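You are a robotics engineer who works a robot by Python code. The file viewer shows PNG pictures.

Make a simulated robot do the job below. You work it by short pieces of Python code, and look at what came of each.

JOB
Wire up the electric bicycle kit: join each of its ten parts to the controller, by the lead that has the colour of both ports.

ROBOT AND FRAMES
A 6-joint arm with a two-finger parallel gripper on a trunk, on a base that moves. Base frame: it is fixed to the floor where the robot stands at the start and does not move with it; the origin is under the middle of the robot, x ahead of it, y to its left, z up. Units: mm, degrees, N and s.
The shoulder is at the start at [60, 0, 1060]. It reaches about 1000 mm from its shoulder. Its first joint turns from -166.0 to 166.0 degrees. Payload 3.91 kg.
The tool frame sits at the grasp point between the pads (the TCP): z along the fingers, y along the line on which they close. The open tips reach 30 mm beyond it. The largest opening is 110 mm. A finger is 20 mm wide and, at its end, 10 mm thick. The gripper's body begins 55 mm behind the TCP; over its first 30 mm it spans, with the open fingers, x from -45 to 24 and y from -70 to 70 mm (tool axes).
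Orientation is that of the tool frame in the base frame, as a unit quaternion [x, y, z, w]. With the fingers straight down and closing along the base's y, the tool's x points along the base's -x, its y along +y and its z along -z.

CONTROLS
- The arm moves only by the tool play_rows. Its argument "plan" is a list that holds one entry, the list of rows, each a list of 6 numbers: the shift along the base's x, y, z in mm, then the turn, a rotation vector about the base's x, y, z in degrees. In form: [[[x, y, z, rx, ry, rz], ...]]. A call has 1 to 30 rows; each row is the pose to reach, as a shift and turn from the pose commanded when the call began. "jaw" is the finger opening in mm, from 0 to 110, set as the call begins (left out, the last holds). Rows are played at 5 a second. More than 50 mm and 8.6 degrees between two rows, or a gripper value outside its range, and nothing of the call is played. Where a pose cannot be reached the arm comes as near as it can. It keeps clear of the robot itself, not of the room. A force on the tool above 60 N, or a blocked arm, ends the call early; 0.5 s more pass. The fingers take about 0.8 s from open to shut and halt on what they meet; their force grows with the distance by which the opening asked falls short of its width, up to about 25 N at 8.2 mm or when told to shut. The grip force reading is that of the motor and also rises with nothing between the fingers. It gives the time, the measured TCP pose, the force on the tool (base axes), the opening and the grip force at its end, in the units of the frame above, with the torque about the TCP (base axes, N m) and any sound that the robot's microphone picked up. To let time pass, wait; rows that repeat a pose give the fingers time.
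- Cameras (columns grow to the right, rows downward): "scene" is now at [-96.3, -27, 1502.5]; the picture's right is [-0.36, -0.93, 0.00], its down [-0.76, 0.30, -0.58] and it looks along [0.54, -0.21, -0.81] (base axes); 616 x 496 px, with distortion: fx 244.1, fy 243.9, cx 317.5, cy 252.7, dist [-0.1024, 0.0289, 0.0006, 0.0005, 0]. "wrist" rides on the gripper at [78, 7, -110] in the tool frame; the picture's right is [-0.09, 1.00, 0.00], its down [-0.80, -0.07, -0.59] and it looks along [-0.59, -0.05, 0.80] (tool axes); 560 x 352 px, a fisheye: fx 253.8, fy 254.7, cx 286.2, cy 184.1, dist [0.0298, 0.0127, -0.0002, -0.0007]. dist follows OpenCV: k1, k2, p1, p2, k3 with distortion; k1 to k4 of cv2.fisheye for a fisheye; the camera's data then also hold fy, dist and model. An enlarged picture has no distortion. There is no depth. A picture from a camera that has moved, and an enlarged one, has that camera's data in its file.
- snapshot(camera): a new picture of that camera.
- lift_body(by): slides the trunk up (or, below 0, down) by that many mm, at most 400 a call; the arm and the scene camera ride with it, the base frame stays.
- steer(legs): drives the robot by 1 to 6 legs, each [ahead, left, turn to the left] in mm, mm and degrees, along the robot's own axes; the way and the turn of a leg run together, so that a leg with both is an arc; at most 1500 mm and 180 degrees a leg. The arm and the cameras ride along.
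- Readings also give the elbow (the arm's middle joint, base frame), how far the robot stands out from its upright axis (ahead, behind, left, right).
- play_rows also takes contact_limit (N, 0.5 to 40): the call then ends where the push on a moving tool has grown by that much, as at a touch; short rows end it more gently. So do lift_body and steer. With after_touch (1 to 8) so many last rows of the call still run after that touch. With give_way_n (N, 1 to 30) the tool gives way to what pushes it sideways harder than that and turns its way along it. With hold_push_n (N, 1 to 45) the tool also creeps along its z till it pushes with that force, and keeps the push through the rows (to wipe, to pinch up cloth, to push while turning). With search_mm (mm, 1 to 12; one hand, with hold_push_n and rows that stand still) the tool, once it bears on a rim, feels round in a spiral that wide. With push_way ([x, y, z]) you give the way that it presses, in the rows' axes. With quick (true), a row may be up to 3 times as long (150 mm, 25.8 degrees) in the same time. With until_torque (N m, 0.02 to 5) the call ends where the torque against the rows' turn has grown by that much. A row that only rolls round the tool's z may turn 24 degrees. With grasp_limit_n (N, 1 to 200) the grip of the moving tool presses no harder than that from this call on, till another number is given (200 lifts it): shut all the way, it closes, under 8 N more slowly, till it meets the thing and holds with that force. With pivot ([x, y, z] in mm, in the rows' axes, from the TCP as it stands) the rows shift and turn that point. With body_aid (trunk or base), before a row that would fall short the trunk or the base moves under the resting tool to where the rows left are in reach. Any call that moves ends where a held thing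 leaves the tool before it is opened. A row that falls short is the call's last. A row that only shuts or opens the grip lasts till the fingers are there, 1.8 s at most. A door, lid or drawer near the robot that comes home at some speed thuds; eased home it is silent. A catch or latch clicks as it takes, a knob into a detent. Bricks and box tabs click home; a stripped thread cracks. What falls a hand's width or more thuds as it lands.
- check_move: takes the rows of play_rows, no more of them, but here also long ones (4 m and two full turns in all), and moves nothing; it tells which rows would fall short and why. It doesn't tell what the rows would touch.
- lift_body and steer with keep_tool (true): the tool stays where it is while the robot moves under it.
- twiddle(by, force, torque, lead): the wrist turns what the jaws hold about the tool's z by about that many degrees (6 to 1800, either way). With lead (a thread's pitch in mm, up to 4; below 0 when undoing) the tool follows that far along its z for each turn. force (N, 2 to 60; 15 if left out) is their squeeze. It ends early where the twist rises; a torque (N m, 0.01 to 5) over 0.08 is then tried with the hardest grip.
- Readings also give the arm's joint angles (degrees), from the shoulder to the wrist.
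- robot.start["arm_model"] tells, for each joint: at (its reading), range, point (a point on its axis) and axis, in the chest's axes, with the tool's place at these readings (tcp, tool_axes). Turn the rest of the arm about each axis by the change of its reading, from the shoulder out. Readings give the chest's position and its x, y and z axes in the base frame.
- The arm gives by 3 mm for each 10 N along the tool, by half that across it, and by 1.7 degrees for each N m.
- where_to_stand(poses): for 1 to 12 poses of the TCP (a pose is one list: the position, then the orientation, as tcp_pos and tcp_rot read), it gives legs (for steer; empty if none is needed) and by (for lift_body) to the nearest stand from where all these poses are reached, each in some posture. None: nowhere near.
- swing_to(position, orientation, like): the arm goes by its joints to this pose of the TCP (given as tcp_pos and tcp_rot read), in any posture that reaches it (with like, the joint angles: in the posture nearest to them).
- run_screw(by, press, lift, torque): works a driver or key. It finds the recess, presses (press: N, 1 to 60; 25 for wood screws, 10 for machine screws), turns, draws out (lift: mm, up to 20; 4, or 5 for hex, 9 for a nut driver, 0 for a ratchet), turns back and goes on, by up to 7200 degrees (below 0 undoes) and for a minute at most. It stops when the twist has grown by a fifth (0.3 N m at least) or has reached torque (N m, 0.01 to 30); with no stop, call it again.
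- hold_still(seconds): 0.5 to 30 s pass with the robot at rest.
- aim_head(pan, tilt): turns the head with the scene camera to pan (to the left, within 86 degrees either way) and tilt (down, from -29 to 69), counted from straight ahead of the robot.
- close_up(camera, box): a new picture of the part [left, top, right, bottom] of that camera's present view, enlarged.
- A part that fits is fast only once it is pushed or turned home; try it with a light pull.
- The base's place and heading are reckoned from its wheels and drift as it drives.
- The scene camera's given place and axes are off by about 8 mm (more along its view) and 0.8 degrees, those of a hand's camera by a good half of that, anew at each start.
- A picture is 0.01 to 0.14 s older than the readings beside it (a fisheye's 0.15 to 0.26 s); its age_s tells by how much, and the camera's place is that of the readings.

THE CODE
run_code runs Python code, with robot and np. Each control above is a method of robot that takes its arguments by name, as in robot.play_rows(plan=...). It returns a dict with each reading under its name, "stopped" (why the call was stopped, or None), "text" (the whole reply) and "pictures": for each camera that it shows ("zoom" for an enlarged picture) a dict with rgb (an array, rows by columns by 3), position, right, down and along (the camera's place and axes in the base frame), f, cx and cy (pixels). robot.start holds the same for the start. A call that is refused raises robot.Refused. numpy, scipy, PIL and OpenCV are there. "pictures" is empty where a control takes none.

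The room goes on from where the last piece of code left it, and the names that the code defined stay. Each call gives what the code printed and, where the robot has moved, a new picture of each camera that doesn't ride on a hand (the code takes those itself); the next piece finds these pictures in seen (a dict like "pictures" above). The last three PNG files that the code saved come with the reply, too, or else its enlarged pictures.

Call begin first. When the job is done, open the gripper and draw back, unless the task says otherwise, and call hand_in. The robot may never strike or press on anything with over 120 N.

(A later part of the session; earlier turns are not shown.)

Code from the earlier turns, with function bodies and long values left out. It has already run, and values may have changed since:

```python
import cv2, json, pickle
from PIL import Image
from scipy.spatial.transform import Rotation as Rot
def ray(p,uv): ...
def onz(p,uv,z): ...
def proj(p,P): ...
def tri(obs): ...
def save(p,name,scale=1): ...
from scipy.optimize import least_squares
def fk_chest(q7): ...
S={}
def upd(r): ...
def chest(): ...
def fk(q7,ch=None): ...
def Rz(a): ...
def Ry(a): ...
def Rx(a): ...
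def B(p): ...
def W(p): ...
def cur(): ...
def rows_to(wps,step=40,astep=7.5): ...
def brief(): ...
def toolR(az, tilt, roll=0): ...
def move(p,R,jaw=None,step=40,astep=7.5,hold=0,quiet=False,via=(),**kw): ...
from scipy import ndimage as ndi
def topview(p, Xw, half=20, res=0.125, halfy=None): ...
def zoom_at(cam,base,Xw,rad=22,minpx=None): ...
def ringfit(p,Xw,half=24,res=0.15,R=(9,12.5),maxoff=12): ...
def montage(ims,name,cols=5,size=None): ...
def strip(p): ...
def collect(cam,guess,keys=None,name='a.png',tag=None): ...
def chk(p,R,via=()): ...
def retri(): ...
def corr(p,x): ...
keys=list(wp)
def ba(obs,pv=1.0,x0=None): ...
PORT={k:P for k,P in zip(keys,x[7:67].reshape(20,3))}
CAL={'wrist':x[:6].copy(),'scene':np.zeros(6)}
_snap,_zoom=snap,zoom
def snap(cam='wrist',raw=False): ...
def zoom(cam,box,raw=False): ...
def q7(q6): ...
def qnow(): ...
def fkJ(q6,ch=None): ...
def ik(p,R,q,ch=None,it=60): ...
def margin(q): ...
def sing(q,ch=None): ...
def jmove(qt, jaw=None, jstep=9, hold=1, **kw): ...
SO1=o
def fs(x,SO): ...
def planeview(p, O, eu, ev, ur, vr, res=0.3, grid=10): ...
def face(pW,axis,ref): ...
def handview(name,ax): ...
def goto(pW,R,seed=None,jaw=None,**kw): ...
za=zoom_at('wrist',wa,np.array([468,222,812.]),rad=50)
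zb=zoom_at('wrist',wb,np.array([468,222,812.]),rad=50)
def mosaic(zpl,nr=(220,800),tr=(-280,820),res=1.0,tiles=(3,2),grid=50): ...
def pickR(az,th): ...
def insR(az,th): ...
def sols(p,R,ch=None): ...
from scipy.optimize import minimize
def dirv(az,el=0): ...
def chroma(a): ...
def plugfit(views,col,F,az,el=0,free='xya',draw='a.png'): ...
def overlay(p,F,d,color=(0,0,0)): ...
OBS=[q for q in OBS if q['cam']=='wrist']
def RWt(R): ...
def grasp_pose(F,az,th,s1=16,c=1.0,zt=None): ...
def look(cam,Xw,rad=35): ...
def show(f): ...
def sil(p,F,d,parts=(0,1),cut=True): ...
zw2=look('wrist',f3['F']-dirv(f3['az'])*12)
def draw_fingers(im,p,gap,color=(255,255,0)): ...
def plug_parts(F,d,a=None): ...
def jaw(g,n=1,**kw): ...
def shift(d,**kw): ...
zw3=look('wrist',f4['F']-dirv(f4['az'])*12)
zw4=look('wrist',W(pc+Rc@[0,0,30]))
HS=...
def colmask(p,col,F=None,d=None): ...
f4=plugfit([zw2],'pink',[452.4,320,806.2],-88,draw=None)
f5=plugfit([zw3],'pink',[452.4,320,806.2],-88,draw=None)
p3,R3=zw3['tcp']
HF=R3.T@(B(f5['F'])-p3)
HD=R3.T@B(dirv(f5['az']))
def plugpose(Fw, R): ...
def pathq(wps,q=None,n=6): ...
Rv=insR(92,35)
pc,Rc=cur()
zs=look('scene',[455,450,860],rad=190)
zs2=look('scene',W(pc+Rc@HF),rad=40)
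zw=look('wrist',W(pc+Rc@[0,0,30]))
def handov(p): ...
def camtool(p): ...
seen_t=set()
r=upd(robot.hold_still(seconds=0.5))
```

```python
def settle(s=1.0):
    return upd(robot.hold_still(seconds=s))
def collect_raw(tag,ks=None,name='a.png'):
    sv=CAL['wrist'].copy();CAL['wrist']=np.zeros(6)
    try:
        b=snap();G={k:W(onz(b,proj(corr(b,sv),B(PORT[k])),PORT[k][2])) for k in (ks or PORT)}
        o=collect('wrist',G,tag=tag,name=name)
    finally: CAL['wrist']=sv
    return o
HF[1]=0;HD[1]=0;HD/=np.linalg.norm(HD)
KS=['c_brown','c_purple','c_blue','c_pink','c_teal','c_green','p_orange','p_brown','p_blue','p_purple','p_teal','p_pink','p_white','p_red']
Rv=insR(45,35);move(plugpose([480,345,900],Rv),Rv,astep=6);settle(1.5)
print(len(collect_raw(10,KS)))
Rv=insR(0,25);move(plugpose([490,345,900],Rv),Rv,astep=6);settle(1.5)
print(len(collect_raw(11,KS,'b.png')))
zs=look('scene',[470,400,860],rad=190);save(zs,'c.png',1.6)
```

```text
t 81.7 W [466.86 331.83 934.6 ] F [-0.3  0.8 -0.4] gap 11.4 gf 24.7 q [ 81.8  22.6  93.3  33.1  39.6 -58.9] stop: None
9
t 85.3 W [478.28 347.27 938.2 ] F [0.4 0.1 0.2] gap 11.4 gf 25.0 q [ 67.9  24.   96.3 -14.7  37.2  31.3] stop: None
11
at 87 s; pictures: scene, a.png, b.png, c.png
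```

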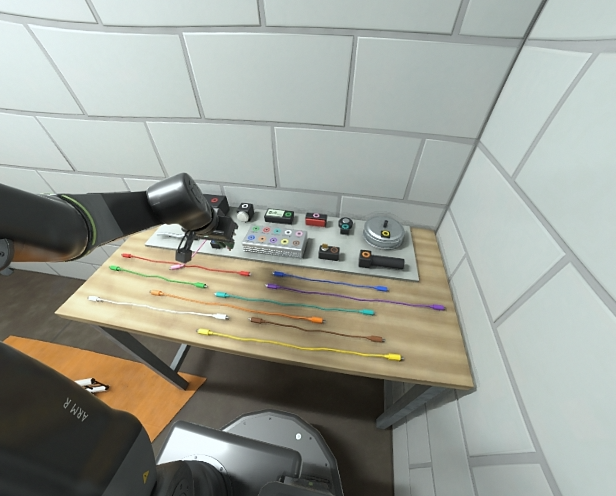

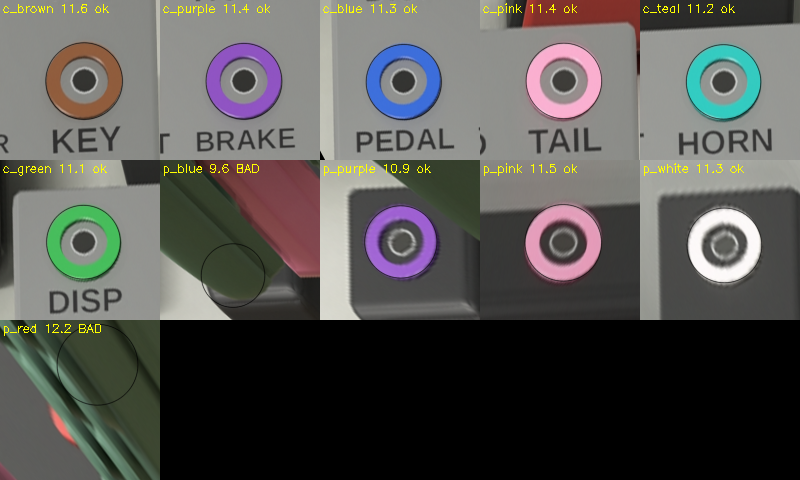

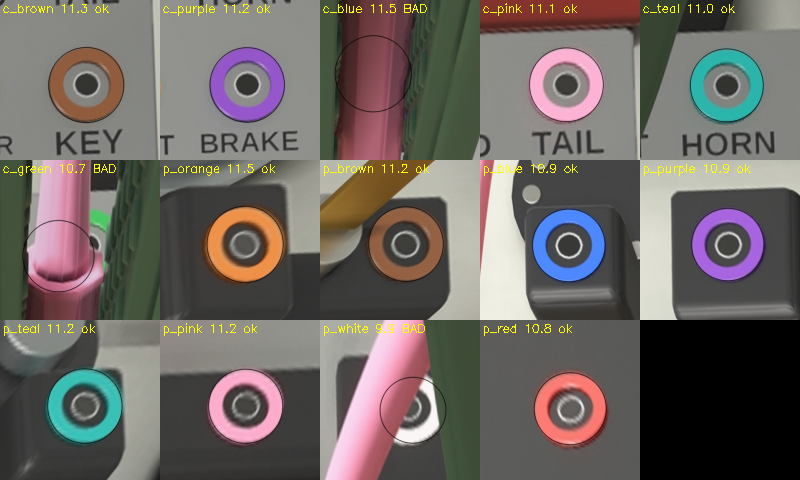

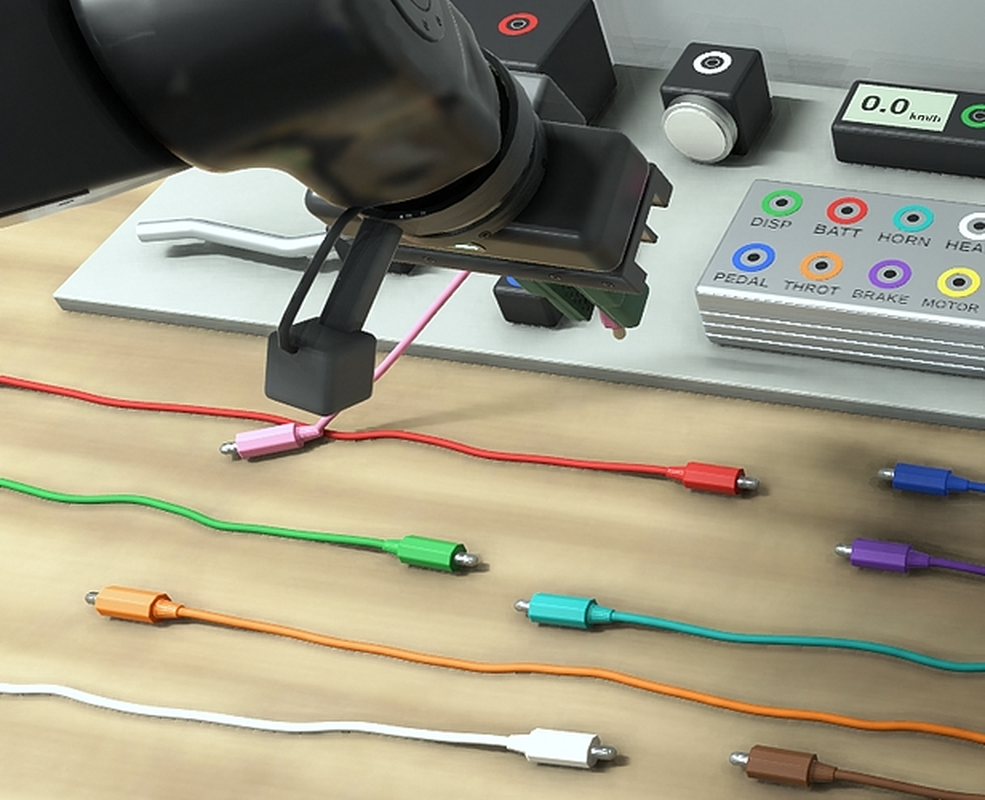

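```python
Rv=insR(70,20);move(plugpose([490,320,885],Rv),Rv,astep=6);settle(1.5)
print(len(collect_raw(12,KS,'b.png')))
zraw=zoom('wrist',[250,100,330,180],raw=True)
def ba(obs,extra=None):
    tags=sorted({o['tag'] for o in obs});ti=np.array([tags.index(o['tag']) for o in obs]);ki=np.array([keys.index(o['k']) for o in obs])
    M=np.array([np.array([o['p']['right'],o['p']['down'],o['p']['along']]).T for o in obs]);C=np.array([o['p']['position'] for o in obs])
    dc=np.array([m.T@ray(o['p'],o['uv']) for m,o in zip(M,obs)])
    k=np.array([o['r']/np.linalg.norm(B(o['X'])-o['p']['position']) for o in obs])
    pw=np.concatenate([np.array([1,1,1,5,5,5])*(0.08 if t<10 else 1.0) for t in tags])
    def f(x):
        P=B(x[7:67].reshape(20,3))[ki];V=x[67:].reshape(-1,6)[ti]
        c=C+np.einsum('nij,nj->ni',M,x[:3]+V[:,:3]);d=np.einsum('nij,nj->ni',M,Rot.from_rotvec(np.radians(x[3:6]+V[:,3:])).apply(dc))
        v=P-c
        return np.r_[np.c_[np.cross(v,d),(k*np.linalg.norm(v,axis=1)-x[6])*.5].ravel(),x[67:]*pw,extra(x[:6]) if extra else []]
    x0=np.r_[CAL['wrist'],10.75,np.array([PORT[k] for k in keys]).ravel(),np.zeros(6*len(tags))]
    s=least_squares(f,x0,loss='soft_l1',f_scale=0.3)
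    return s.x,s.fun[:4*len(obs)].reshape(-1,4),tags
x,e,tags=ba(OBS)
print(x[:7]);print(x[67:].reshape(-1,6))
for t in tags: print(t,np.sqrt((e[[o['tag']==t for o in OBS]]**2).mean(0)))
D=x[7:67].reshape(20,3)-np.array([PORT[k] for k in keys]);print(D.mean(0),D.std(0))
zc=corr(zraw,x[:6]);Image.fromarray(handov(zc)).save('a.png')
```

```text
t 89.7 W [486.35 310.49 923.6 ] F [ 0.3 -0.8  0.2] gap 11.4 gf 24.9 q [ 82.8  30.8  80.8  20.4  61.1 -72.4] stop: None
4
[ 2.7  -8.53  3.74 -0.6   0.42  0.33 10.74]
[[-2.5  -0.49  0.19  0.07 -0.04 -0.07]
 [-0.43 -1.49 -0.52  0.36 -0.   -0.21]
 [-0.04  1.4   2.17  0.09 -0.05 -0.16]
 [-1.05  2.71  2.65  0.02 -0.18 -0.33]
 [-1.85  0.59  1.64  0.1  -0.36 -0.41]
 [-2.09  0.69 -1.14 -0.07 -0.07 -0.  ]
 [-0.13  0.13  0.02 -0.03 -0.03 -0.02]
 [ 0.14  0.15 -0.15 -0.02  0.02  0.01]
 [ 0.04 -0.65  0.09  0.06  0.01  0.03]]
0 [0.02 0.04 0.03 0.04]
1 [0.   0.01 0.   0.06]
2 [0.03 0.06 0.02 0.03]
3 [0.04 0.05 0.01 0.03]
4 [0.03 0.03 0.02 0.03]
5 [0.01 0.02 0.03 0.04]
10 [0.04 0.02 0.03 0.07]
11 [0.04 0.03 0.04 0.06]
12 [0.06 0.16 0.1  0.06]
[-1.26  1.32 -1.89] [1.61 0.74 0.43]
at 91 s; pictures: scene, b.png, a.png
```

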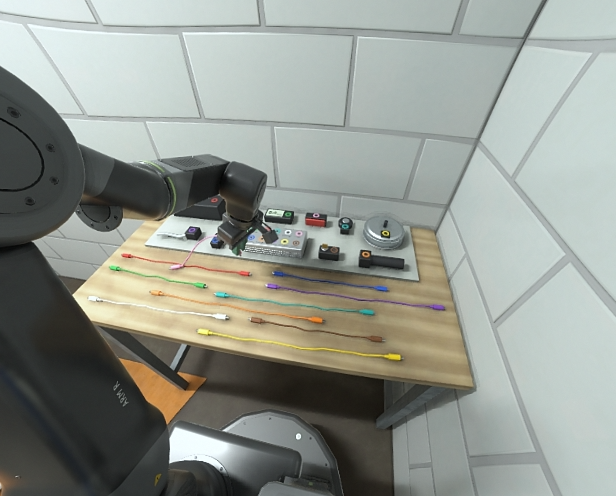

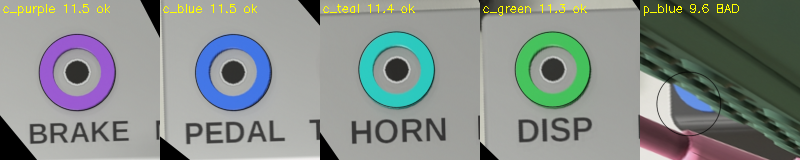

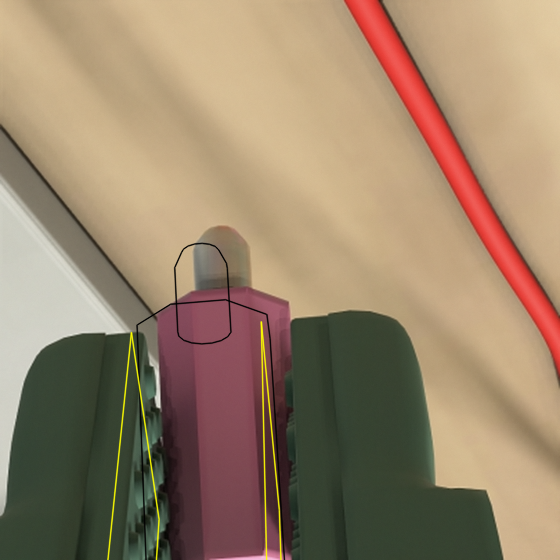

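```python
ptz,Rz_=zraw['tcp']
def toolray(p,uv):
    pt,R=p['tcp'];return R.T@(p['position']-pt),R.T@ray(p,uv)
def extra(xc):
    c=corr(zraw,xc);e=[]
    o,d=toolray(c,(222.5,255));t=(44-o[2])/d[2];e.append((o+d*t)[1]*4)
    for uv,y in (((115,333),-10),((315,316),10)):
        o,d=toolray(c,uv);t=(29.8-o[2])/d[2];e.append(((o+d*t)[0]-9.8)*2)
    return e
x,e,tags=ba(OBS,extra)
print(x[:7],extra(x[:6]));print(x[67:].reshape(-1,6))
D=x[7:67].reshape(20,3)-np.array([PORT[k] for k in keys]);print(D.mean(0),D.std(0));print(x[7:67].reshape(20,3)[:10])
zc=corr(zraw,x[:6]);Image.fromarray(handov(zc)).save('a.png')
for t in (10,11,12):
    o=[o for o in OBS if o['tag']==t][0];a,M=camtool(o['p']);print(t,a,Rot.from_matrix(M).as_rotvec(degrees=True))
```

```text
[ 0.4  -8.09  4.19 -0.59  0.48  0.25 10.7 ] [np.float64(0.08547242536822353), np.float64(-0.11352260360337851), np.float64(0.08237636516081892)]
[[-1.95 -0.43  1.25  0.06 -0.   -0.04]
 [-0.07 -1.27 -0.75  0.31 -0.   -0.14]
 [ 1.96  1.28  2.5   0.01 -0.09 -0.15]
 [ 0.75  2.38  2.18  0.08 -0.23 -0.33]
 [ 0.64  1.37  2.39  0.04 -0.39 -0.38]
 [-1.14  0.99 -0.59 -0.09 -0.05  0.02]
 [-0.    0.04 -0.24 -0.01 -0.02 -0.02]
 [ 0.41  0.5   0.16 -0.05  0.07  0.01]
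 [ 0.1  -1.42  0.01  0.07  0.01  0.03]]
[-0.94  0.31 -1.02] [1.77 1.25 0.24]
[[592.86 186.08 851.11]
 [591.88 221.85 851.21]
 [590.86 257.62 851.15]
 [589.86 293.45 851.23]
 [588.89 329.23 851.2 ]
 [636.64 187.39 851.37]
 [635.63 223.16 851.38]
 [634.63 258.92 851.39]
 [633.62 294.69 851.27]
 [632.65 330.55 851.41]]
10 [  77.13    7.2  -110.18] [-27.56 -29.97  91.52]
11 [  79.52    5.31 -109.58] [-27.53 -30.11  91.6 ]
12 [  76.8     7.27 -110.16] [-27.62 -30.36  91.39]
at 91 s; pictures: a.png
```

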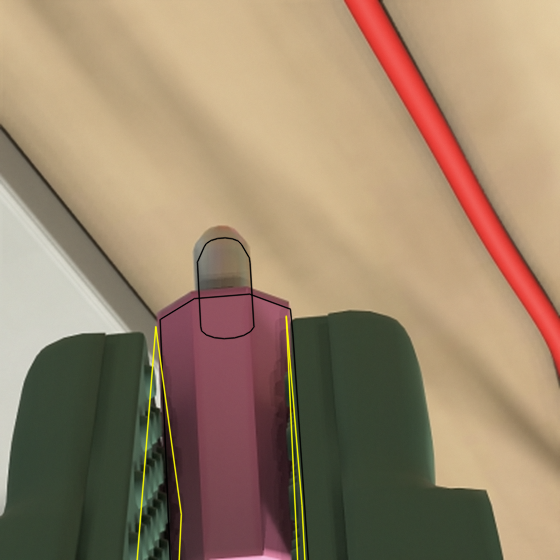

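```python
rec=[]
b=snap();k='c_teal'
u=proj(b,B(PORT[k]));box=[u[0]-30,u[1]-30,u[0]+30,u[1]+30]
for i in range(7):
    upd(robot.play_rows(plan=[[[0,0,3,0,0,0],[0,0,3,0,0,0],[0,0,0,0,0,0]]]))
    t1=np.array(S['tcp_pos']);settle(1.0)
    z=zoom('wrist',box);f=ringfit(z,PORT[k]);sc=snap('scene')
    print(W(t1),W(S['tcp_pos']),'fk',W(fkJ(qnow())[0]),'cam',W(z['position']),'uv',f['uv'],'X',f['X'][:2],'sc',sc['position'])
```

```text
[486.18 310.61 923.3 ] [486.04 310.59 923.3 ] fk [487.06 309.7  921.74] cam [439.38 210.66 994.78] uv [305.84 316.41] X [638.72 259.65] sc [  69.84  -32.57 1366.56]
[486.41 309.72 922.1 ] [486.27 309.69 922.2 ] fk [487.17 308.81 921.74] cam [438.42 207.41 993.29] uv [312.54 321.01] X [634.43 256.67] sc [  69.84  -32.57 1366.56]
[487.68 310.66 923.2 ] [487.68 310.66 923.1 ] fk [487.75 309.78 922.33] cam [440.43 209.91 993.48] uv [307.9  316.98] X [636.76 258.02] sc [  69.84  -32.57 1366.56]
[486.39 309.86 924.2 ] [486.12 310.17 922.9 ] fk [487.17 308.81 921.74] cam [440.13 207.92 994.18] uv [312.   320.17] X [637.57 257.22] sc [  69.84  -32.57 1366.56]
[486.51 309.16 923.2 ] [486.37 309.13 923.2 ] fk [487.49 308.9  922.29] cam [440.5  208.27 994.48] uv [312.13 316.41] X [637.58 257.29] sc [  69.84  -32.57 1366.56]
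[487.21 309.28 923.  ] [486.93 309.23 923.  ] fk [488.18 308.98 921.98] cam [440.72 208.73 994.08] uv [313.19 315.61] X [637.87 257.95] sc [  69.84  -32.57 1366.56]
[486.44 309.58 922.8 ] [486.37 309.13 923.1 ] fk [487.85 308.88 922.33] cam [440.16 208.64 994.08] uv [311.64 317.1 ] X [637.83 257.91] sc [  69.84  -32.57 1366.56]
at 105 s; pictures: scene, 346_zoom.png, 350_zoom.png, 354_zoom.png
```

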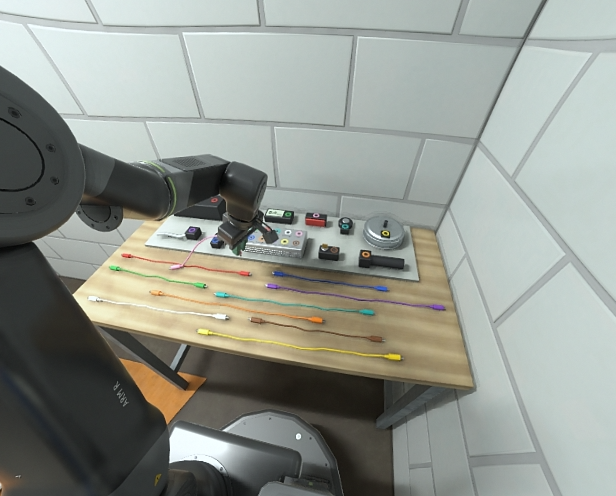

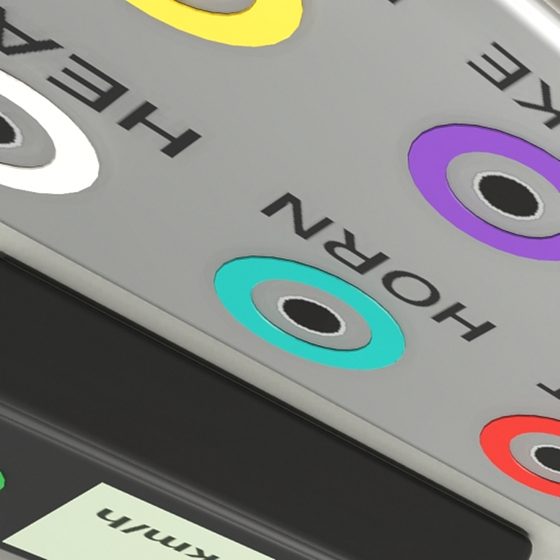

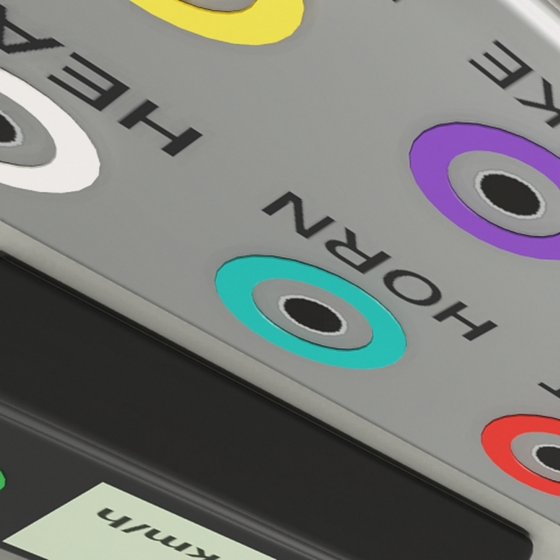

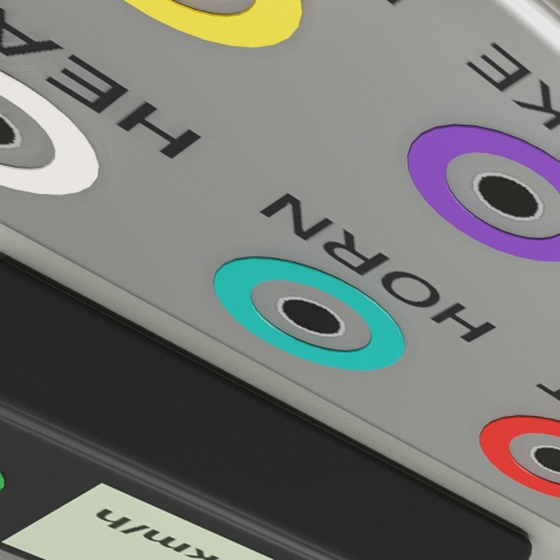

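```python
TCp=np.array([78.1,6.9,-109.9]);TCR=Rot.from_rotvec([-27.57,-30.17,91.53],degrees=True).as_matrix()
def fuse(p):
    if p.get('fused'): return p
    q=dict(p);pt,R=p['tcp'];M=np.array([p['right'],p['down'],p['along']]).T
    R2=Rot.from_matrix(M@TCR.T).as_matrix();Rm=Rot.from_matrix(np.array([R,R2])).mean().as_matrix()
    p2=p['position']-R2@TCp;pm=(pt+p2)/2 if np.linalg.norm(pt-p2)<6 else p2
    q['tcp']=(pm,Rm);q['position']=pm+Rm@TCp;q['right'],q['down'],q['along']=(Rm@TCR).T;q['fused']=True
    return q
def snap(cam='wrist',raw=False):
    p=_snap(cam);p=fuse(p) if cam=='wrist' else p
    return p if raw else corr(p,CAL[cam])
def zoom(cam,box,raw=False):
    p=_zoom(cam,box);p=fuse(p) if cam=='wrist' else p
    return p if raw else corr(p,CAL[cam])
for o in OBS:
    if not o['p'].get('fused'):
        d0=np.linalg.norm(B(o['X'])-o['p']['position']);o['p']=fuse(o['p']);o['X']=W(o['p']['position']+ray(o['p'],o['uv'])*d0)
zraw=fuse(zraw)
def ba(obs,extra=None):
    tags=sorted({o['tag'] for o in obs});ti=np.array([tags.index(o['tag']) for o in obs]);ki=np.array([keys.index(o['k']) for o in obs])
    M=np.array([np.array([o['p']['right'],o['p']['down'],o['p']['along']]).T for o in obs]);C=np.array([o['p']['position'] for o in obs])
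    dc=np.array([m.T@ray(o['p'],o['uv']) for m,o in zip(M,obs)])
    k=np.array([o['r']/np.linalg.norm(B(o['X'])-o['p']['position']) for o in obs])
    pw=np.concatenate([0.1/np.array([.6,.6,.6,.08,.08,.08])*(0.7 if t<10 else 1.0) for t in tags])
    def f(x):
        P=B(x[7:67].reshape(20,3))[ki];V=x[67:].reshape(-1,6)[ti]
        c=C+np.einsum('nij,nj->ni',M,x[:3]+V[:,:3]);d=np.einsum('nij,nj->ni',M,Rot.from_rotvec(np.radians(x[3:6]+V[:,3:])).apply(dc))
        v=P-c
        return np.r_[np.c_[np.cross(v,d),(k*np.linalg.norm(v,axis=1)-x[6])*.5].ravel(),x[67:]*pw,np.array(extra(x[:6]))*.2 if extra else []]
    x0=np.r_[CAL['wrist'],10.75,np.array([PORT[k] for k in keys]).ravel(),np.zeros(6*len(tags))]
    s=least_squares(f,x0,loss='soft_l1',f_scale=0.3)
    return s.x,s.fun[:4*len(obs)].reshape(-1,4),tags
for ex in (None,extra):
    x,e,tags=ba(OBS,ex)
    print(x[:7],np.array(extra(x[:6])));
    D=x[7:67].reshape(20,3)-np.array([PORT[k] for k in keys]);print(D.mean(0),D.std(0))
print(x[67:].reshape(-1,6));print(x[7:67].reshape(20,3))
zc=corr(zraw,x[:6]);Image.fromarray(handov(zc)).save('a.png')
```

```text
[ 2.3  -7.09  5.24 -0.48 -0.05  0.44 10.73] [1.5  1.93 1.84]
[-0.04 -0.33 -1.31] [0.33 0.54 0.14]
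[ 1.99 -6.17  4.71 -0.47 -0.03  0.41 10.73] [0.08 0.08 0.01]
[-0.02 -0.47 -0.19] [0.43 0.62 0.13]
[[-0.26 -0.27  0.52 -0.01  0.03  0.01]
 [ 0.1  -1.08 -0.81  0.11  0.   -0.04]
 [-0.32 -0.11 -0.05  0.01  0.02  0.12]
 [ 0.33  0.56 -0.33  0.04  0.02 -0.07]
 [ 0.69  0.17  0.3  -0.05 -0.07 -0.11]
 [-0.6   0.3   0.02 -0.14 -0.05 -0.02]
 [ 0.07  0.29  0.21 -0.02  0.03 -0.03]
 [ 0.79  0.16 -0.11 -0.01  0.03  0.06]
 [-0.34 -0.65  0.02  0.06 -0.02  0.03]]
[[593.16 185.63 852.04]
 [592.48 221.53 852.11]
 [591.8  257.44 851.98]
 [591.09 293.37 852.07]
 [590.39 329.24 851.99]
 [637.07 186.54 852.23]
 [636.39 222.45 852.17]
 [635.69 258.31 852.19]
 [634.97 294.19 852.04]
 [634.26 330.14 852.17]
 [585.37 -27.05 852.14]
 [593.43  67.95 844.23]
 [571.07 446.6  838.16]
 [599.1  546.94 842.01]
 [681.28 -85.11 862.19]
 [718.64  45.42 838.31]
 [746.51 150.74 848.3 ]
 [744.57 251.46 840.32]
 [740.44 410.   858.16]
 [729.35 519.62 877.13]]
at 105 s; pictures: a.png
```

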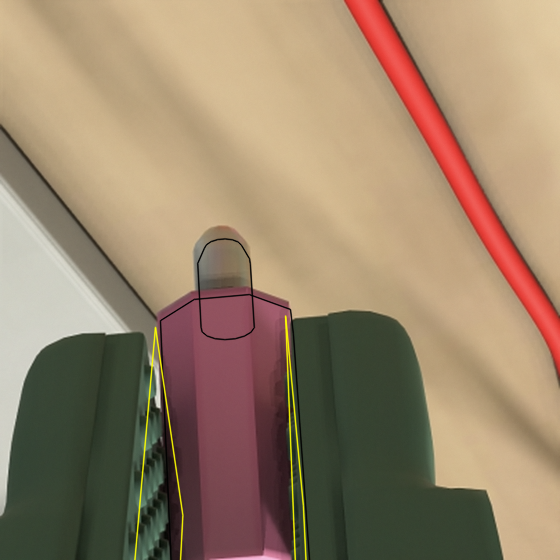

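```python
CAL['wrist']=x[:6].copy()
PORT={k:(PORT[k]+P)/2 for k,P in zip(keys,x[7:67].reshape(20,3))}
CAL['scene']=least_squares(fs,np.zeros(6),loss='soft_l1',f_scale=.4,args=(SO1,)).x
def handfit(col,free='s',z=None):
    global HF,HD
    if z is None:
        pc,Rc=cur();z=look('wrist',W(pc+Rc@(HF-HD*11)),rad=28)
    pt,R=z['tcp'];m=cv2.GaussianBlur(colmask(z,col),(0,0),1.5);up=np.cross([0,1,0],HD)
    def pose(x):
        v=dict(zip(free,x));d=Ry(3*v.get('e',0))@HD
        return HF+HD*v.get('s',0)+up*v.get('h',0)+np.array([0,v.get('y',0),0]),d
    def cost(x):
        F,d=pose(x);mm=np.zeros(m.shape,np.uint8);PP=plug_parts(W(pt+R@F),W(R@d),W(R[:,1]))
        for i in (0,1): cv2.fillConvexPoly(mm,cv2.convexHull((proj(z,B(PP[i]))*16).round().astype(np.int32)),255,cv2.LINE_AA,4)
        return -(mm/255.*(m-.5)).sum()
    x=np.zeros(len(free))
    for st in (2,.5): x=minimize(cost,x,method='Nelder-Mead',options=dict(initial_simplex=np.r_[[x],x+np.eye(len(x))*st],xatol=.02,fatol=1)).x
    return x,pose(x),z
xx,(F_,d_),z=handfit('pink','sy');print(xx,F_)
HF=np.array([F_[0],0,F_[2]])
Rv=insR(85,35)
move(plugpose([450,175,875],Rv),Rv,step=25)
Rv=insR(70,35)
move(plugpose([405,120,875],Rv),Rv,step=20,hold=2)
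zs=look('scene',[450,300,830],rad=190);save(zs,'c.png',1.6)
Image.fromarray(handov(z)).save('a.png')
```

```text
[ 0.59 -0.29] [ 4.91 -0.29 39.49]
t 106.7 W [449.47 157.23 910.4 ] F [-0.2  0.1  0.6] gap 11.4 gf 24.7 q [ 107.6   35.7   77.4   34.8   78.5 -113.7] stop: None
t 108.2 W [395.88 102.83 910.  ] F [-0.4  1.   0.4] gap 11.4 gf 25.1 q [ 116.7   30.3   86.1   36.4   72.1 -111.8] stop: None
at 108 s; pictures: scene, c.png, a.png
```

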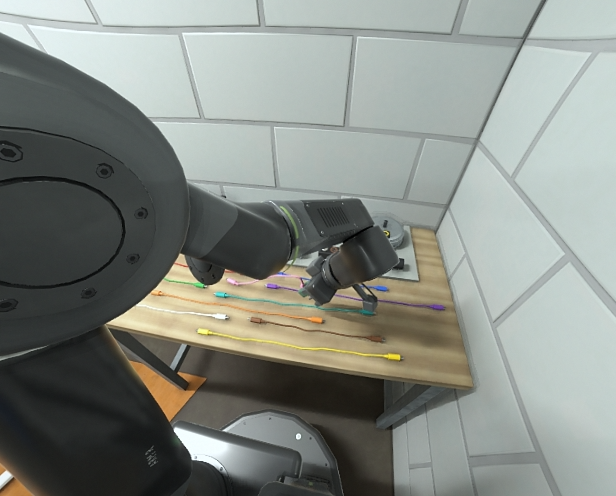

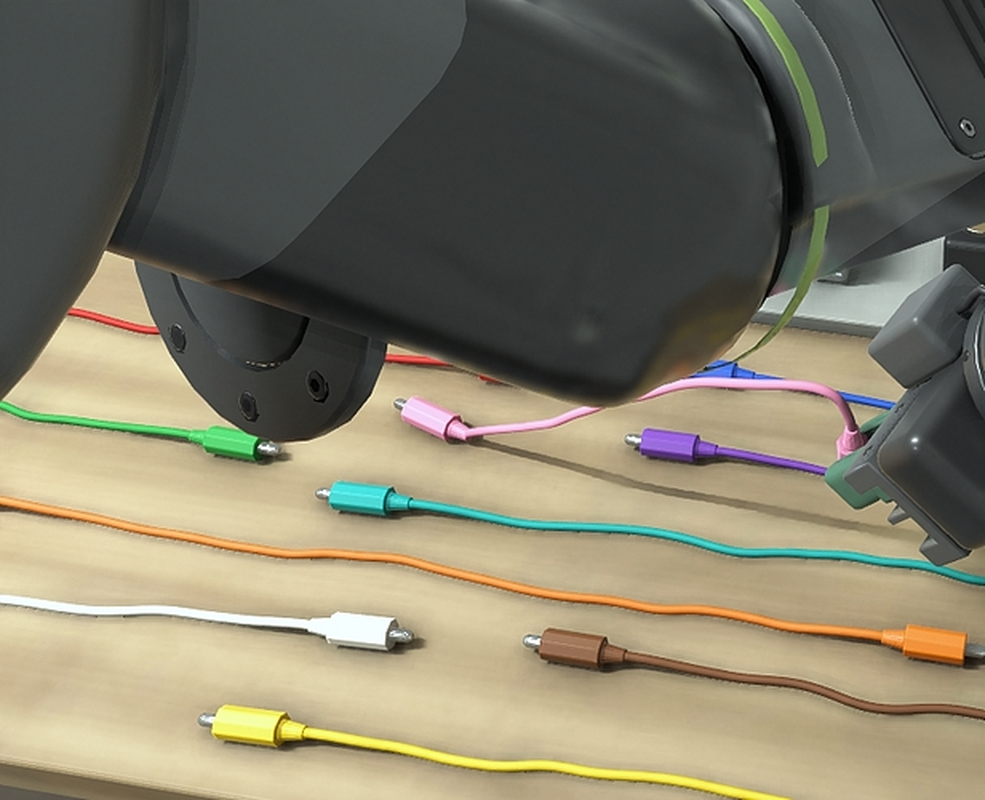

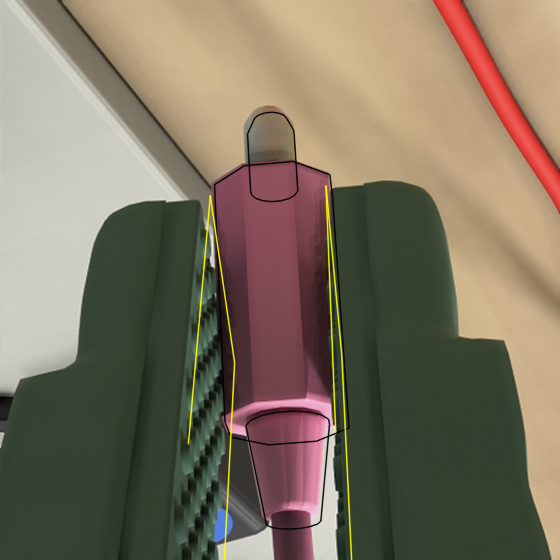

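```python
def portfit(k,dz=0,tries=((0,0),)):
    z=look('wrist',PORT[k],rad=24)
    X=PORT[k].copy();c=W(z['position'])
    f=ringfit(z,X,half=20,res=0.1,R=(9.3,12.2),maxoff=7)
    return z,f
def ringfit3(z,X0,Ro=10.75):
    # 3-D middle of a level ring from its outer edge in one picture
    c=W(z['position']);X=np.array(X0,float);lab=cv2.GaussianBlur(cv2.cvtColor(z['rgb'],cv2.COLOR_RGB2LAB).astype(np.float32),(0,0),1.0)
    ang=np.linspace(0,2*np.pi,120,endpoint=False);ca=np.c_[np.cos(ang),np.sin(ang),0*ang]
    for it,w in enumerate((1.3,.8,.6)):
        rs=np.arange(Ro-w,Ro+w,.03);uv=proj(z,B((X+ca[:,None]*rs[None,:,None]).reshape(-1,3))).reshape(len(ang),len(rs),2)
        prof=np.stack([ndi.map_coordinates(lab[...,ch],[uv[...,1],uv[...,0]],order=1) for ch in range(3)],-1)
        g=ndi.gaussian_filter1d(np.linalg.norm(np.gradient(prof,axis=1),axis=-1),3,axis=1);j=g.argmax(1);ok=(j>2)&(j<len(rs)-3)
        E=uv[np.arange(len(ang)),j];D=W(ray(z,E))
        v=(c-X)[:2];v/=np.linalg.norm(v);near=ca[:,:2]@v;sinel=abs(D[:,2]).mean()
        wt=np.sqrt(1-near**2*(1-sinel**2))*np.where(near>.5,.3,1)
        def f(x):
            P=c+D*((x[2]-c[2])/D[:,2:3]);return np.r_[((np.linalg.norm(P[:,:2]-x[:2],axis=1)-Ro)*wt)[ok]]
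        s=least_squares(f,X,loss='cauchy',f_scale=.06);X=s.x
    return X,int((np.abs(s.fun)<.12).sum()),E[ok]
def aim(k,name='a.png'):
    z,f=portfit(k);X,n,E=ringfit3(z,f['X']);pt,R=z['tcp']
    Fw=W(pt+R@HF);d=W(R@HD);tip=Fw+d*9
    print('port: plane',f['X']-PORT[k],'3d',X-PORT[k],'n',n,'| tip-port3d',tip-X,'tip-map',tip-PORT[k],'axis',d)
    im=handov(z)
    for e_ in E: cv2.circle(im,(int(e_[0]),int(e_[1])),1,(0,0,0),-1)
    if name: Image.fromarray(im).save(name)
    return X,tip,z
Rv=insR(45,35);k='c_pink'
move(plugpose(PORT[k]+[0,0,28],Rv),Rv,via=[(B(plugpose([530,165,890],insR(55,35))),insR(55,35))],step=25,hold=2);settle(.5)
X,tip,z=aim(k)
zs=look('scene',PORT[k]+[0,0,10],rad=40);Image.fromarray(handov(zs)).save('b.png')
```

```text
t 111.1 W [625.61 173.43 914.9 ] F [0.2 0.7 0. ] gap 11.4 gf 25.0 q [ 99.8  44.1  61.6  34.1  57.7 -70. ] stop: None
port: plane [-0.1  -0.99  0.  ] 3d [ 1.62  0.52 -1.6 ] n 109 | tip-port3d [-0.28 -0.09 19.92] tip-map [ 1.34  0.43 18.32] axis [ 0.  0. -1.]
at 112 s; pictures: scene, a.png, b.png
```

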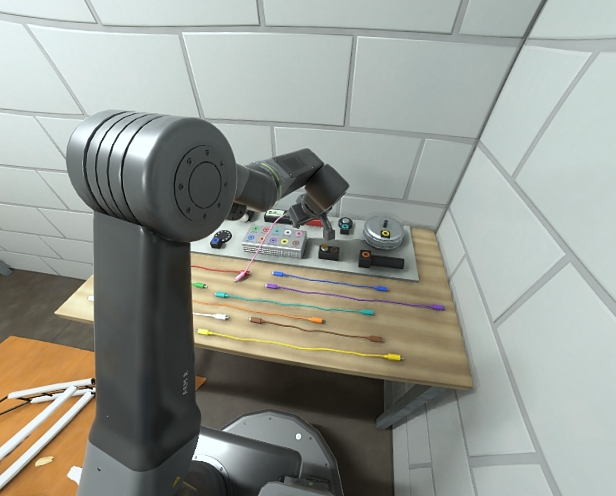

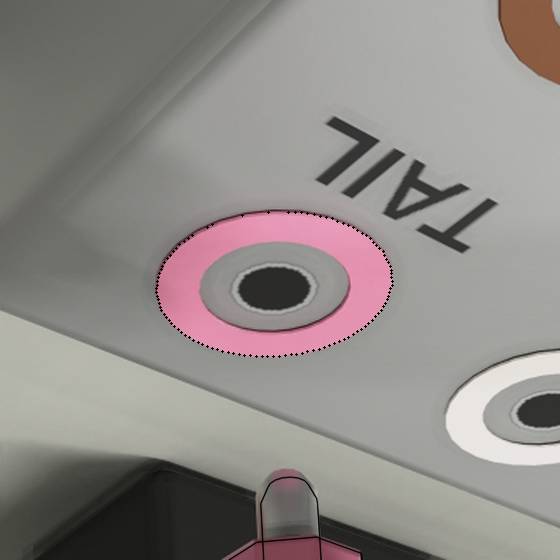

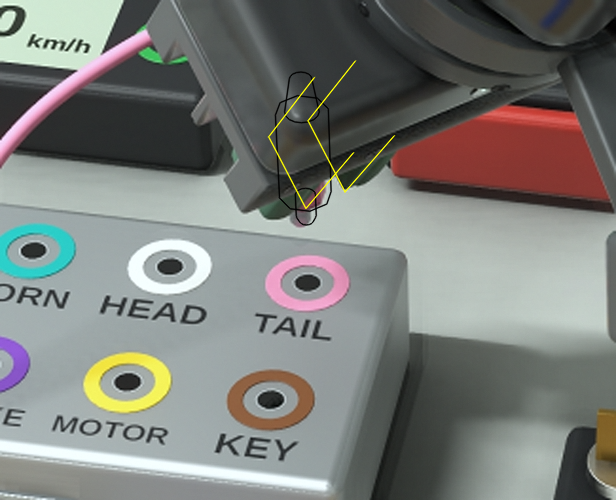

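```python
def rel(d,n=None,step=4,hold=0,quiet=False,**kw):
    d=B(d);n=n or max(1,int(np.ceil(np.linalg.norm(d)/step)))
    rows=[[float(v) for v in d*i/n]+[0,0,0] for i in range(1,n+1)];rows+=[rows[-1]]*hold
    r=upd(robot.play_rows(plan=[rows],**kw))
    if not quiet or r['stopped']: brief()
    return r
rel([-.6,-.6,-15],hold=2);settle(.5)
X,tip,z=aim(k)
zs=look('scene',PORT[k]+[0,0,10],rad=40);Image.fromarray(handov(zs)).save('b.png')
```

```text
t 113.3 W [624.38 172.71 900.2 ] F [0.1 0.  0.2] gap 11.4 gf 24.8 q [100.   45.1  62.3  34.7  56.4 -71.3] stop: None
port: plane [0.39 0.26 0.  ] 3d [0.35 0.28 0.03] n 110 | tip-port3d [ 0.41 -0.82  4.16] tip-map [ 0.76 -0.53  4.19] axis [ 0.  0. -1.]
at 114 s; pictures: scene, a.png, b.png
```

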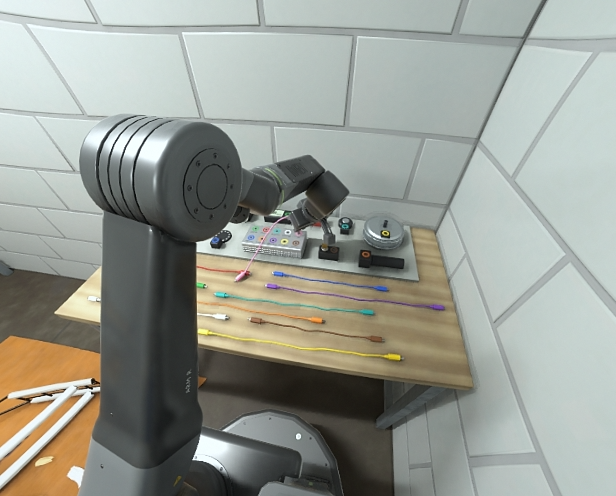

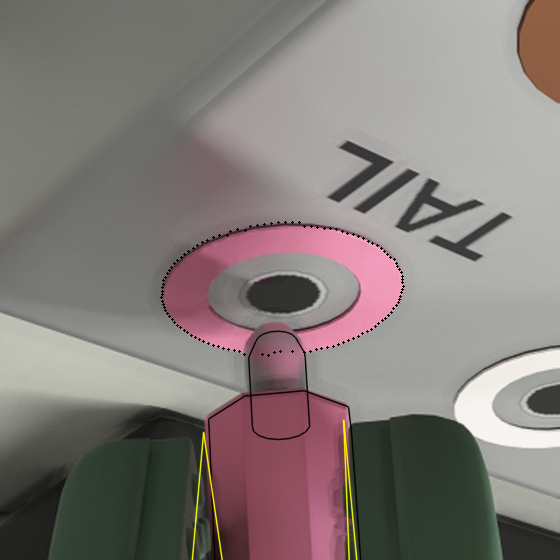

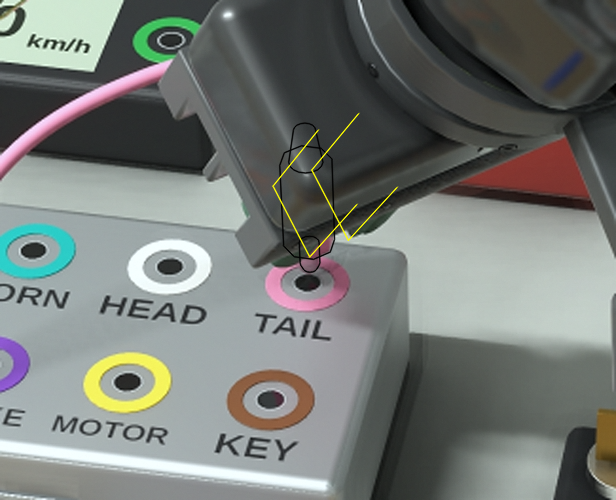

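```python
def tipnow():
    p,R=cur();return W(p+R@(HF+HD*9))
rel([-.4,.8,-1],hold=1)
r=rel([0,0,-14],step=1,contact_limit=5);print(r['text']);print(tipnow()-PORT[k])
z=look('wrist',PORT[k]+[0,0,8],rad=26);Image.fromarray(handov(z)).save('a.png')
```

```text
t 114.3 W [624.07 172.8  899.3 ] F [ 0.6  0.3 -0.7] gap 11.4 gf 24.7 q [ 99.9  45.1  62.4  34.8  56.2 -71.3] stop: None
t 116.2 W [625.11 174.27 895.7 ] F [-1.4  0.2  1. ] gap 11.4 gf 25.6 q [ 99.9  45.3  62.6  34.9  55.9 -71.5] stop: stopped in row 7: the force on the tool changed by as much as was asked; the commanded pose now lies on the row's line, as far along as the tool got
t: 116.2
tcp_pos: [501.3, -412.1, 895.7]
tcp_rot: [0.082, 0.95, -0.025, 0.3]
force: [-1.4, 0.2, 1.0]
torque: [-0.02, 0.02, -0.01]
finger_gap: 11.4
grip_force: 25.6
joint angles: [99.9, 45.3, 0.0, 62.6, 34.9, 55.9, -71.5]
elbow: [302.6, -80.2, 1260.2]
joints allow a turn about the tool's z of: [240.0, -100.0]
trunk travel left (down, up): [-337.0, 203.0]
robot x, y, heading: [141.3, 129.5, 34.2]
stands out: [280.0, 280.0, 280.0, 684.0]
chest position: [141.8, 130.9, 921.1]
chest axes: [[0.826, 0.5637, 0.001], [-0.5637, 0.826, 0.0021], [0.0004, -0.0023, 1.0]]
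head pan, tilt: [-80.1, 46.1]
stopped in row 7: the force on the tool changed by as much as was asked; the commanded pose now lies on the row's line, as far along as the tool got
[ 1.22  0.93 -0.78]
at 116 s; pictures: scene, a.png
```

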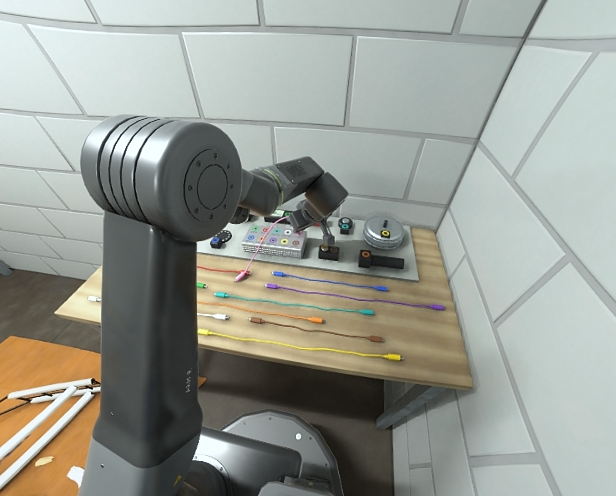

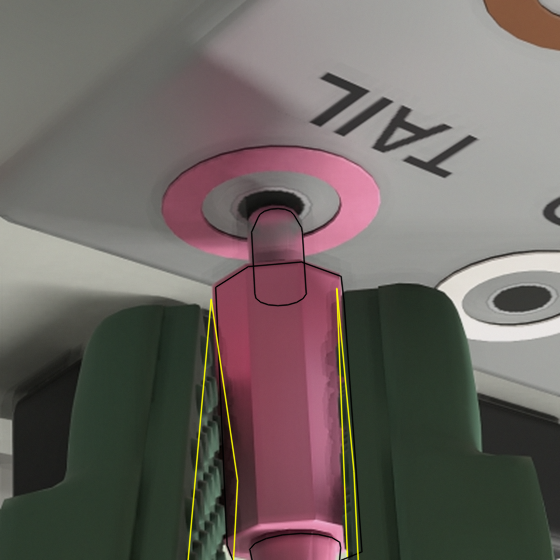

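```python
rel([-1.05,-1.05,0.3],hold=1)
r=rel([0,0,-12],step=1,contact_limit=6);print(r['text'][-300:]);print(tipnow()-PORT[k])
z=look('wrist',PORT[k]+[0,0,8],rad=26);Image.fromarray(handov(z)).save('a.png')
```

```text
t 116.7 W [624.06 173.3  897.  ] F [-0.1  0.3  0.5] gap 11.5 gf 25.5 q [100.   45.3  62.6  34.9  56.1 -71.6] stop: None
t 118.7 W [623.45 173.48 892.7 ] F [ 0.8 -0.6 -0.1] gap 11.4 gf 25.1 q [100.1  45.5  62.9  35.5  55.6 -72.3] stop: stopped in row 7: the force on the tool changed by as much as was asked; the commanded pose now lies on the row's line, as far along as the tool got
t position: [141.9, 130.9, 921.1]
chest axes: [[0.826, 0.5636, 0.0009], [-0.5636, 0.826, 0.0022], [0.0005, -0.0023, 1.0]]
head pan, tilt: [-80.1, 46.1]
stopped in row 7: the force on the tool changed by as much as was asked; the commanded pose now lies on the row's line, as far along as the tool got
[-0.31  0.29 -3.69]
at 119 s; pictures: scene, a.png
```

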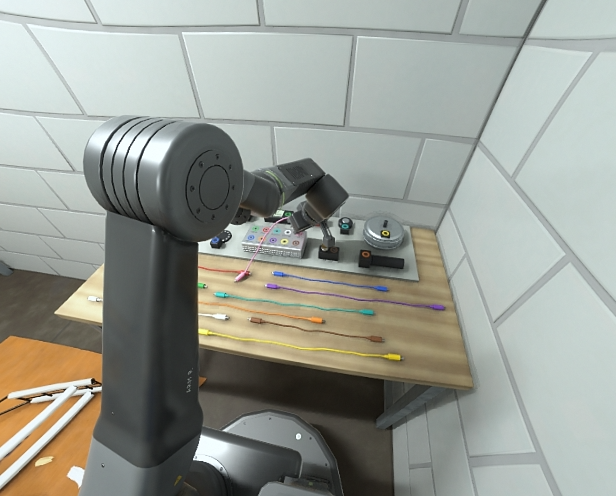

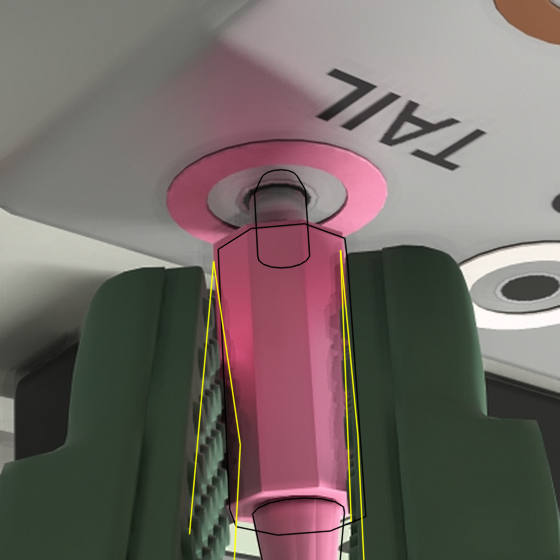

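```python
def sounds(r): return [l for l in r['text'].split('\n') if any(w in l for w in ('sound','click','thud','crack','heard','microphone'))]
for i in range(7):
    r=rel([0,0,-1.5],n=2,hold=2,quiet=True)
    print(i,tipnow()-PORT[k],W(S['force']),S['finger_gap'],sounds(r))
    if S['force'][2]>16: break
print(r['text'])
z=look('wrist',PORT[k]+[0,0,8],rad=26);Image.fromarray(handov(z)).save('a.png')
```

```text
0 [-0.17  0.28 -3.72] [0.05 2.16 1.8 ] 11.4 []
1 [-0.19  0.4  -3.64] [0.52 1.96 6.2 ] 11.4 []
2 [-0.24  0.32 -3.94] [-0.02  1.72  8.  ] 11.4 []
3 [-0.63 -0.41 -4.4 ] [-0.47  1.43 10.3 ] 11.4 []
4 [-0.5  -0.41 -4.86] [-1.09  2.11 11.8 ] 11.4 []
5 [-0.07  0.41 -8.1 ] [-0.93  1.63  9.5 ] 11.4 ['heard: snap']
6 [ 1.2  -0.58 -8.5 ] [-4.01  0.73 10.5 ] 11.4 []
t: 125.0
tcp_pos: [499.4, -412.9, 887.7]
tcp_rot: [0.081, 0.948, -0.025, 0.307]
force: [-1.7, 3.7, 10.5]
mean force: [-0.74, 2.9, 11.48]
torque: [0.07, -0.25, 0.08]
finger_gap: 11.4
grip_force: 25.0
joint angles: [100.3, 46.1, 0.0, 63.0, 36.4, 55.2, -73.3]
elbow: [301.1, -84.1, 1256.7]
joints allow a turn about the tool's z of: [240.0, -100.0]
trunk travel left (down, up): [-337.0, 203.0]
robot x, y, heading: [141.2, 129.6, 34.2]
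stands out: [280.0, 280.0, 280.0, 683.0]
chest position: [139.9, 132.0, 922.0]
chest axes: [[0.826, 0.5637, 0.0008], [-0.5637, 0.826, 0.001], [-0.0001, -0.0013, 1.0]]
head pan, tilt: [-80.1, 46.1]
at 125 s; pictures: scene, a.png
```

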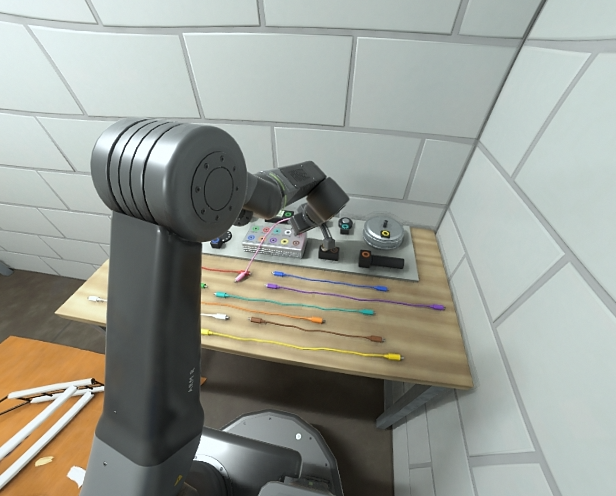

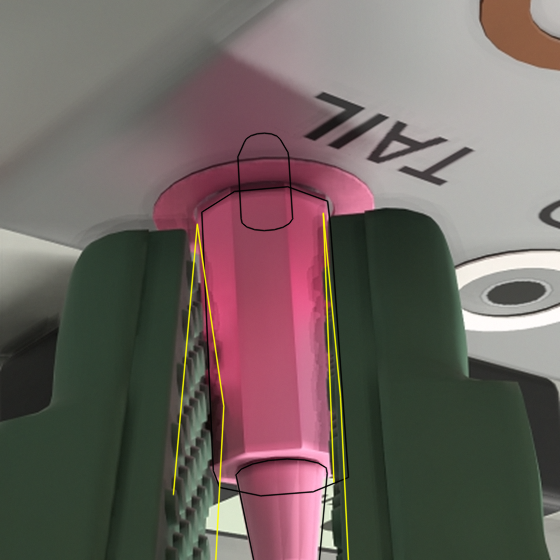

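```python
def mf(): return W(S.get('mean force',S['force']))
def step(dz,dxy=(0,0)):
    S.pop('mean force',None)
    r=rel([dxy[0],dxy[1],dz],n=2,hold=3,quiet=True);print('  dz',round(dz,1),'tip',tipnow()-PORT[k],'F',mf(),sounds(r));return r
step(-2)
step(4);step(3)
for i in range(5):
    if mf()[2]<-3: break
    step(1.2)
```

```text
dz -2 tip [ 1.15 -0.68 -8.55] F [-1.82  1.7  14.79] []
  dz 4 tip [ 1.08 -0.6  -8.54] F [-0.67  1.35  6.58] []
  dz 3 tip [ 1.08 -0.7  -8.49] F [0.7  0.96 0.02] []
  dz 1.2 tip [ 0.99 -0.63 -8.44] F [ 0.46 -0.76 -3.76] []
at 129 s; pictures: scene
```

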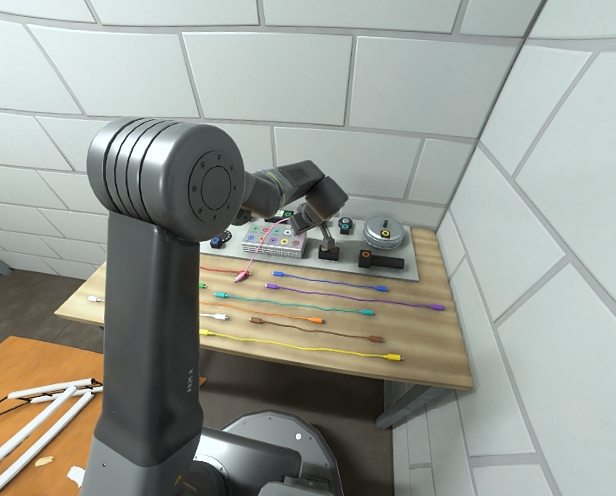

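```python
step(-1.0)
jaw(20,2)
z=look('wrist',PORT[k]+[0,0,8],rad=26);X,n,E=ringfit3(z,PORT[k]);Image.fromarray(handov(z)).save('a.png')
zt=RWt(cur()[1])[:,2]
rel(-zt*60,step=12)
rel([-30,-30,70],step=25,hold=1)
settle(.5)
zw=snap();save(zw,'b.png',2)
zs=look('scene',[520,280,850],rad=150);save(zs,'c.png',1.6)
```

```text
dz -1.0 tip [ 0.99 -0.63 -8.44] F [ 0.31 -0.3  -1.69] []
t 131.5 W [623.95 172.27 888.8 ] F [0.5 0.5 0.5] gap 20.3 gf 0.1 q [100.1  45.8  63.2  35.7  55.2 -72.7] stop: None
t 133.2 W [599.67 146.67 938.6 ] F [0.  0.9 0.1] gap 20.3 gf 0.2 q [103.   40.7  63.6  34.6  60.5 -72.2] stop: None
t 134.5 W [ 572.14  116.75 1006.6 ] F [-0.3 -0.6  0.2] gap 20.3 gf 0.1 q [106.6  35.   61.6  33.3  68.9 -70.6] stop: None
at 135 s; pictures: scene, a.png, b.png, c.png
```

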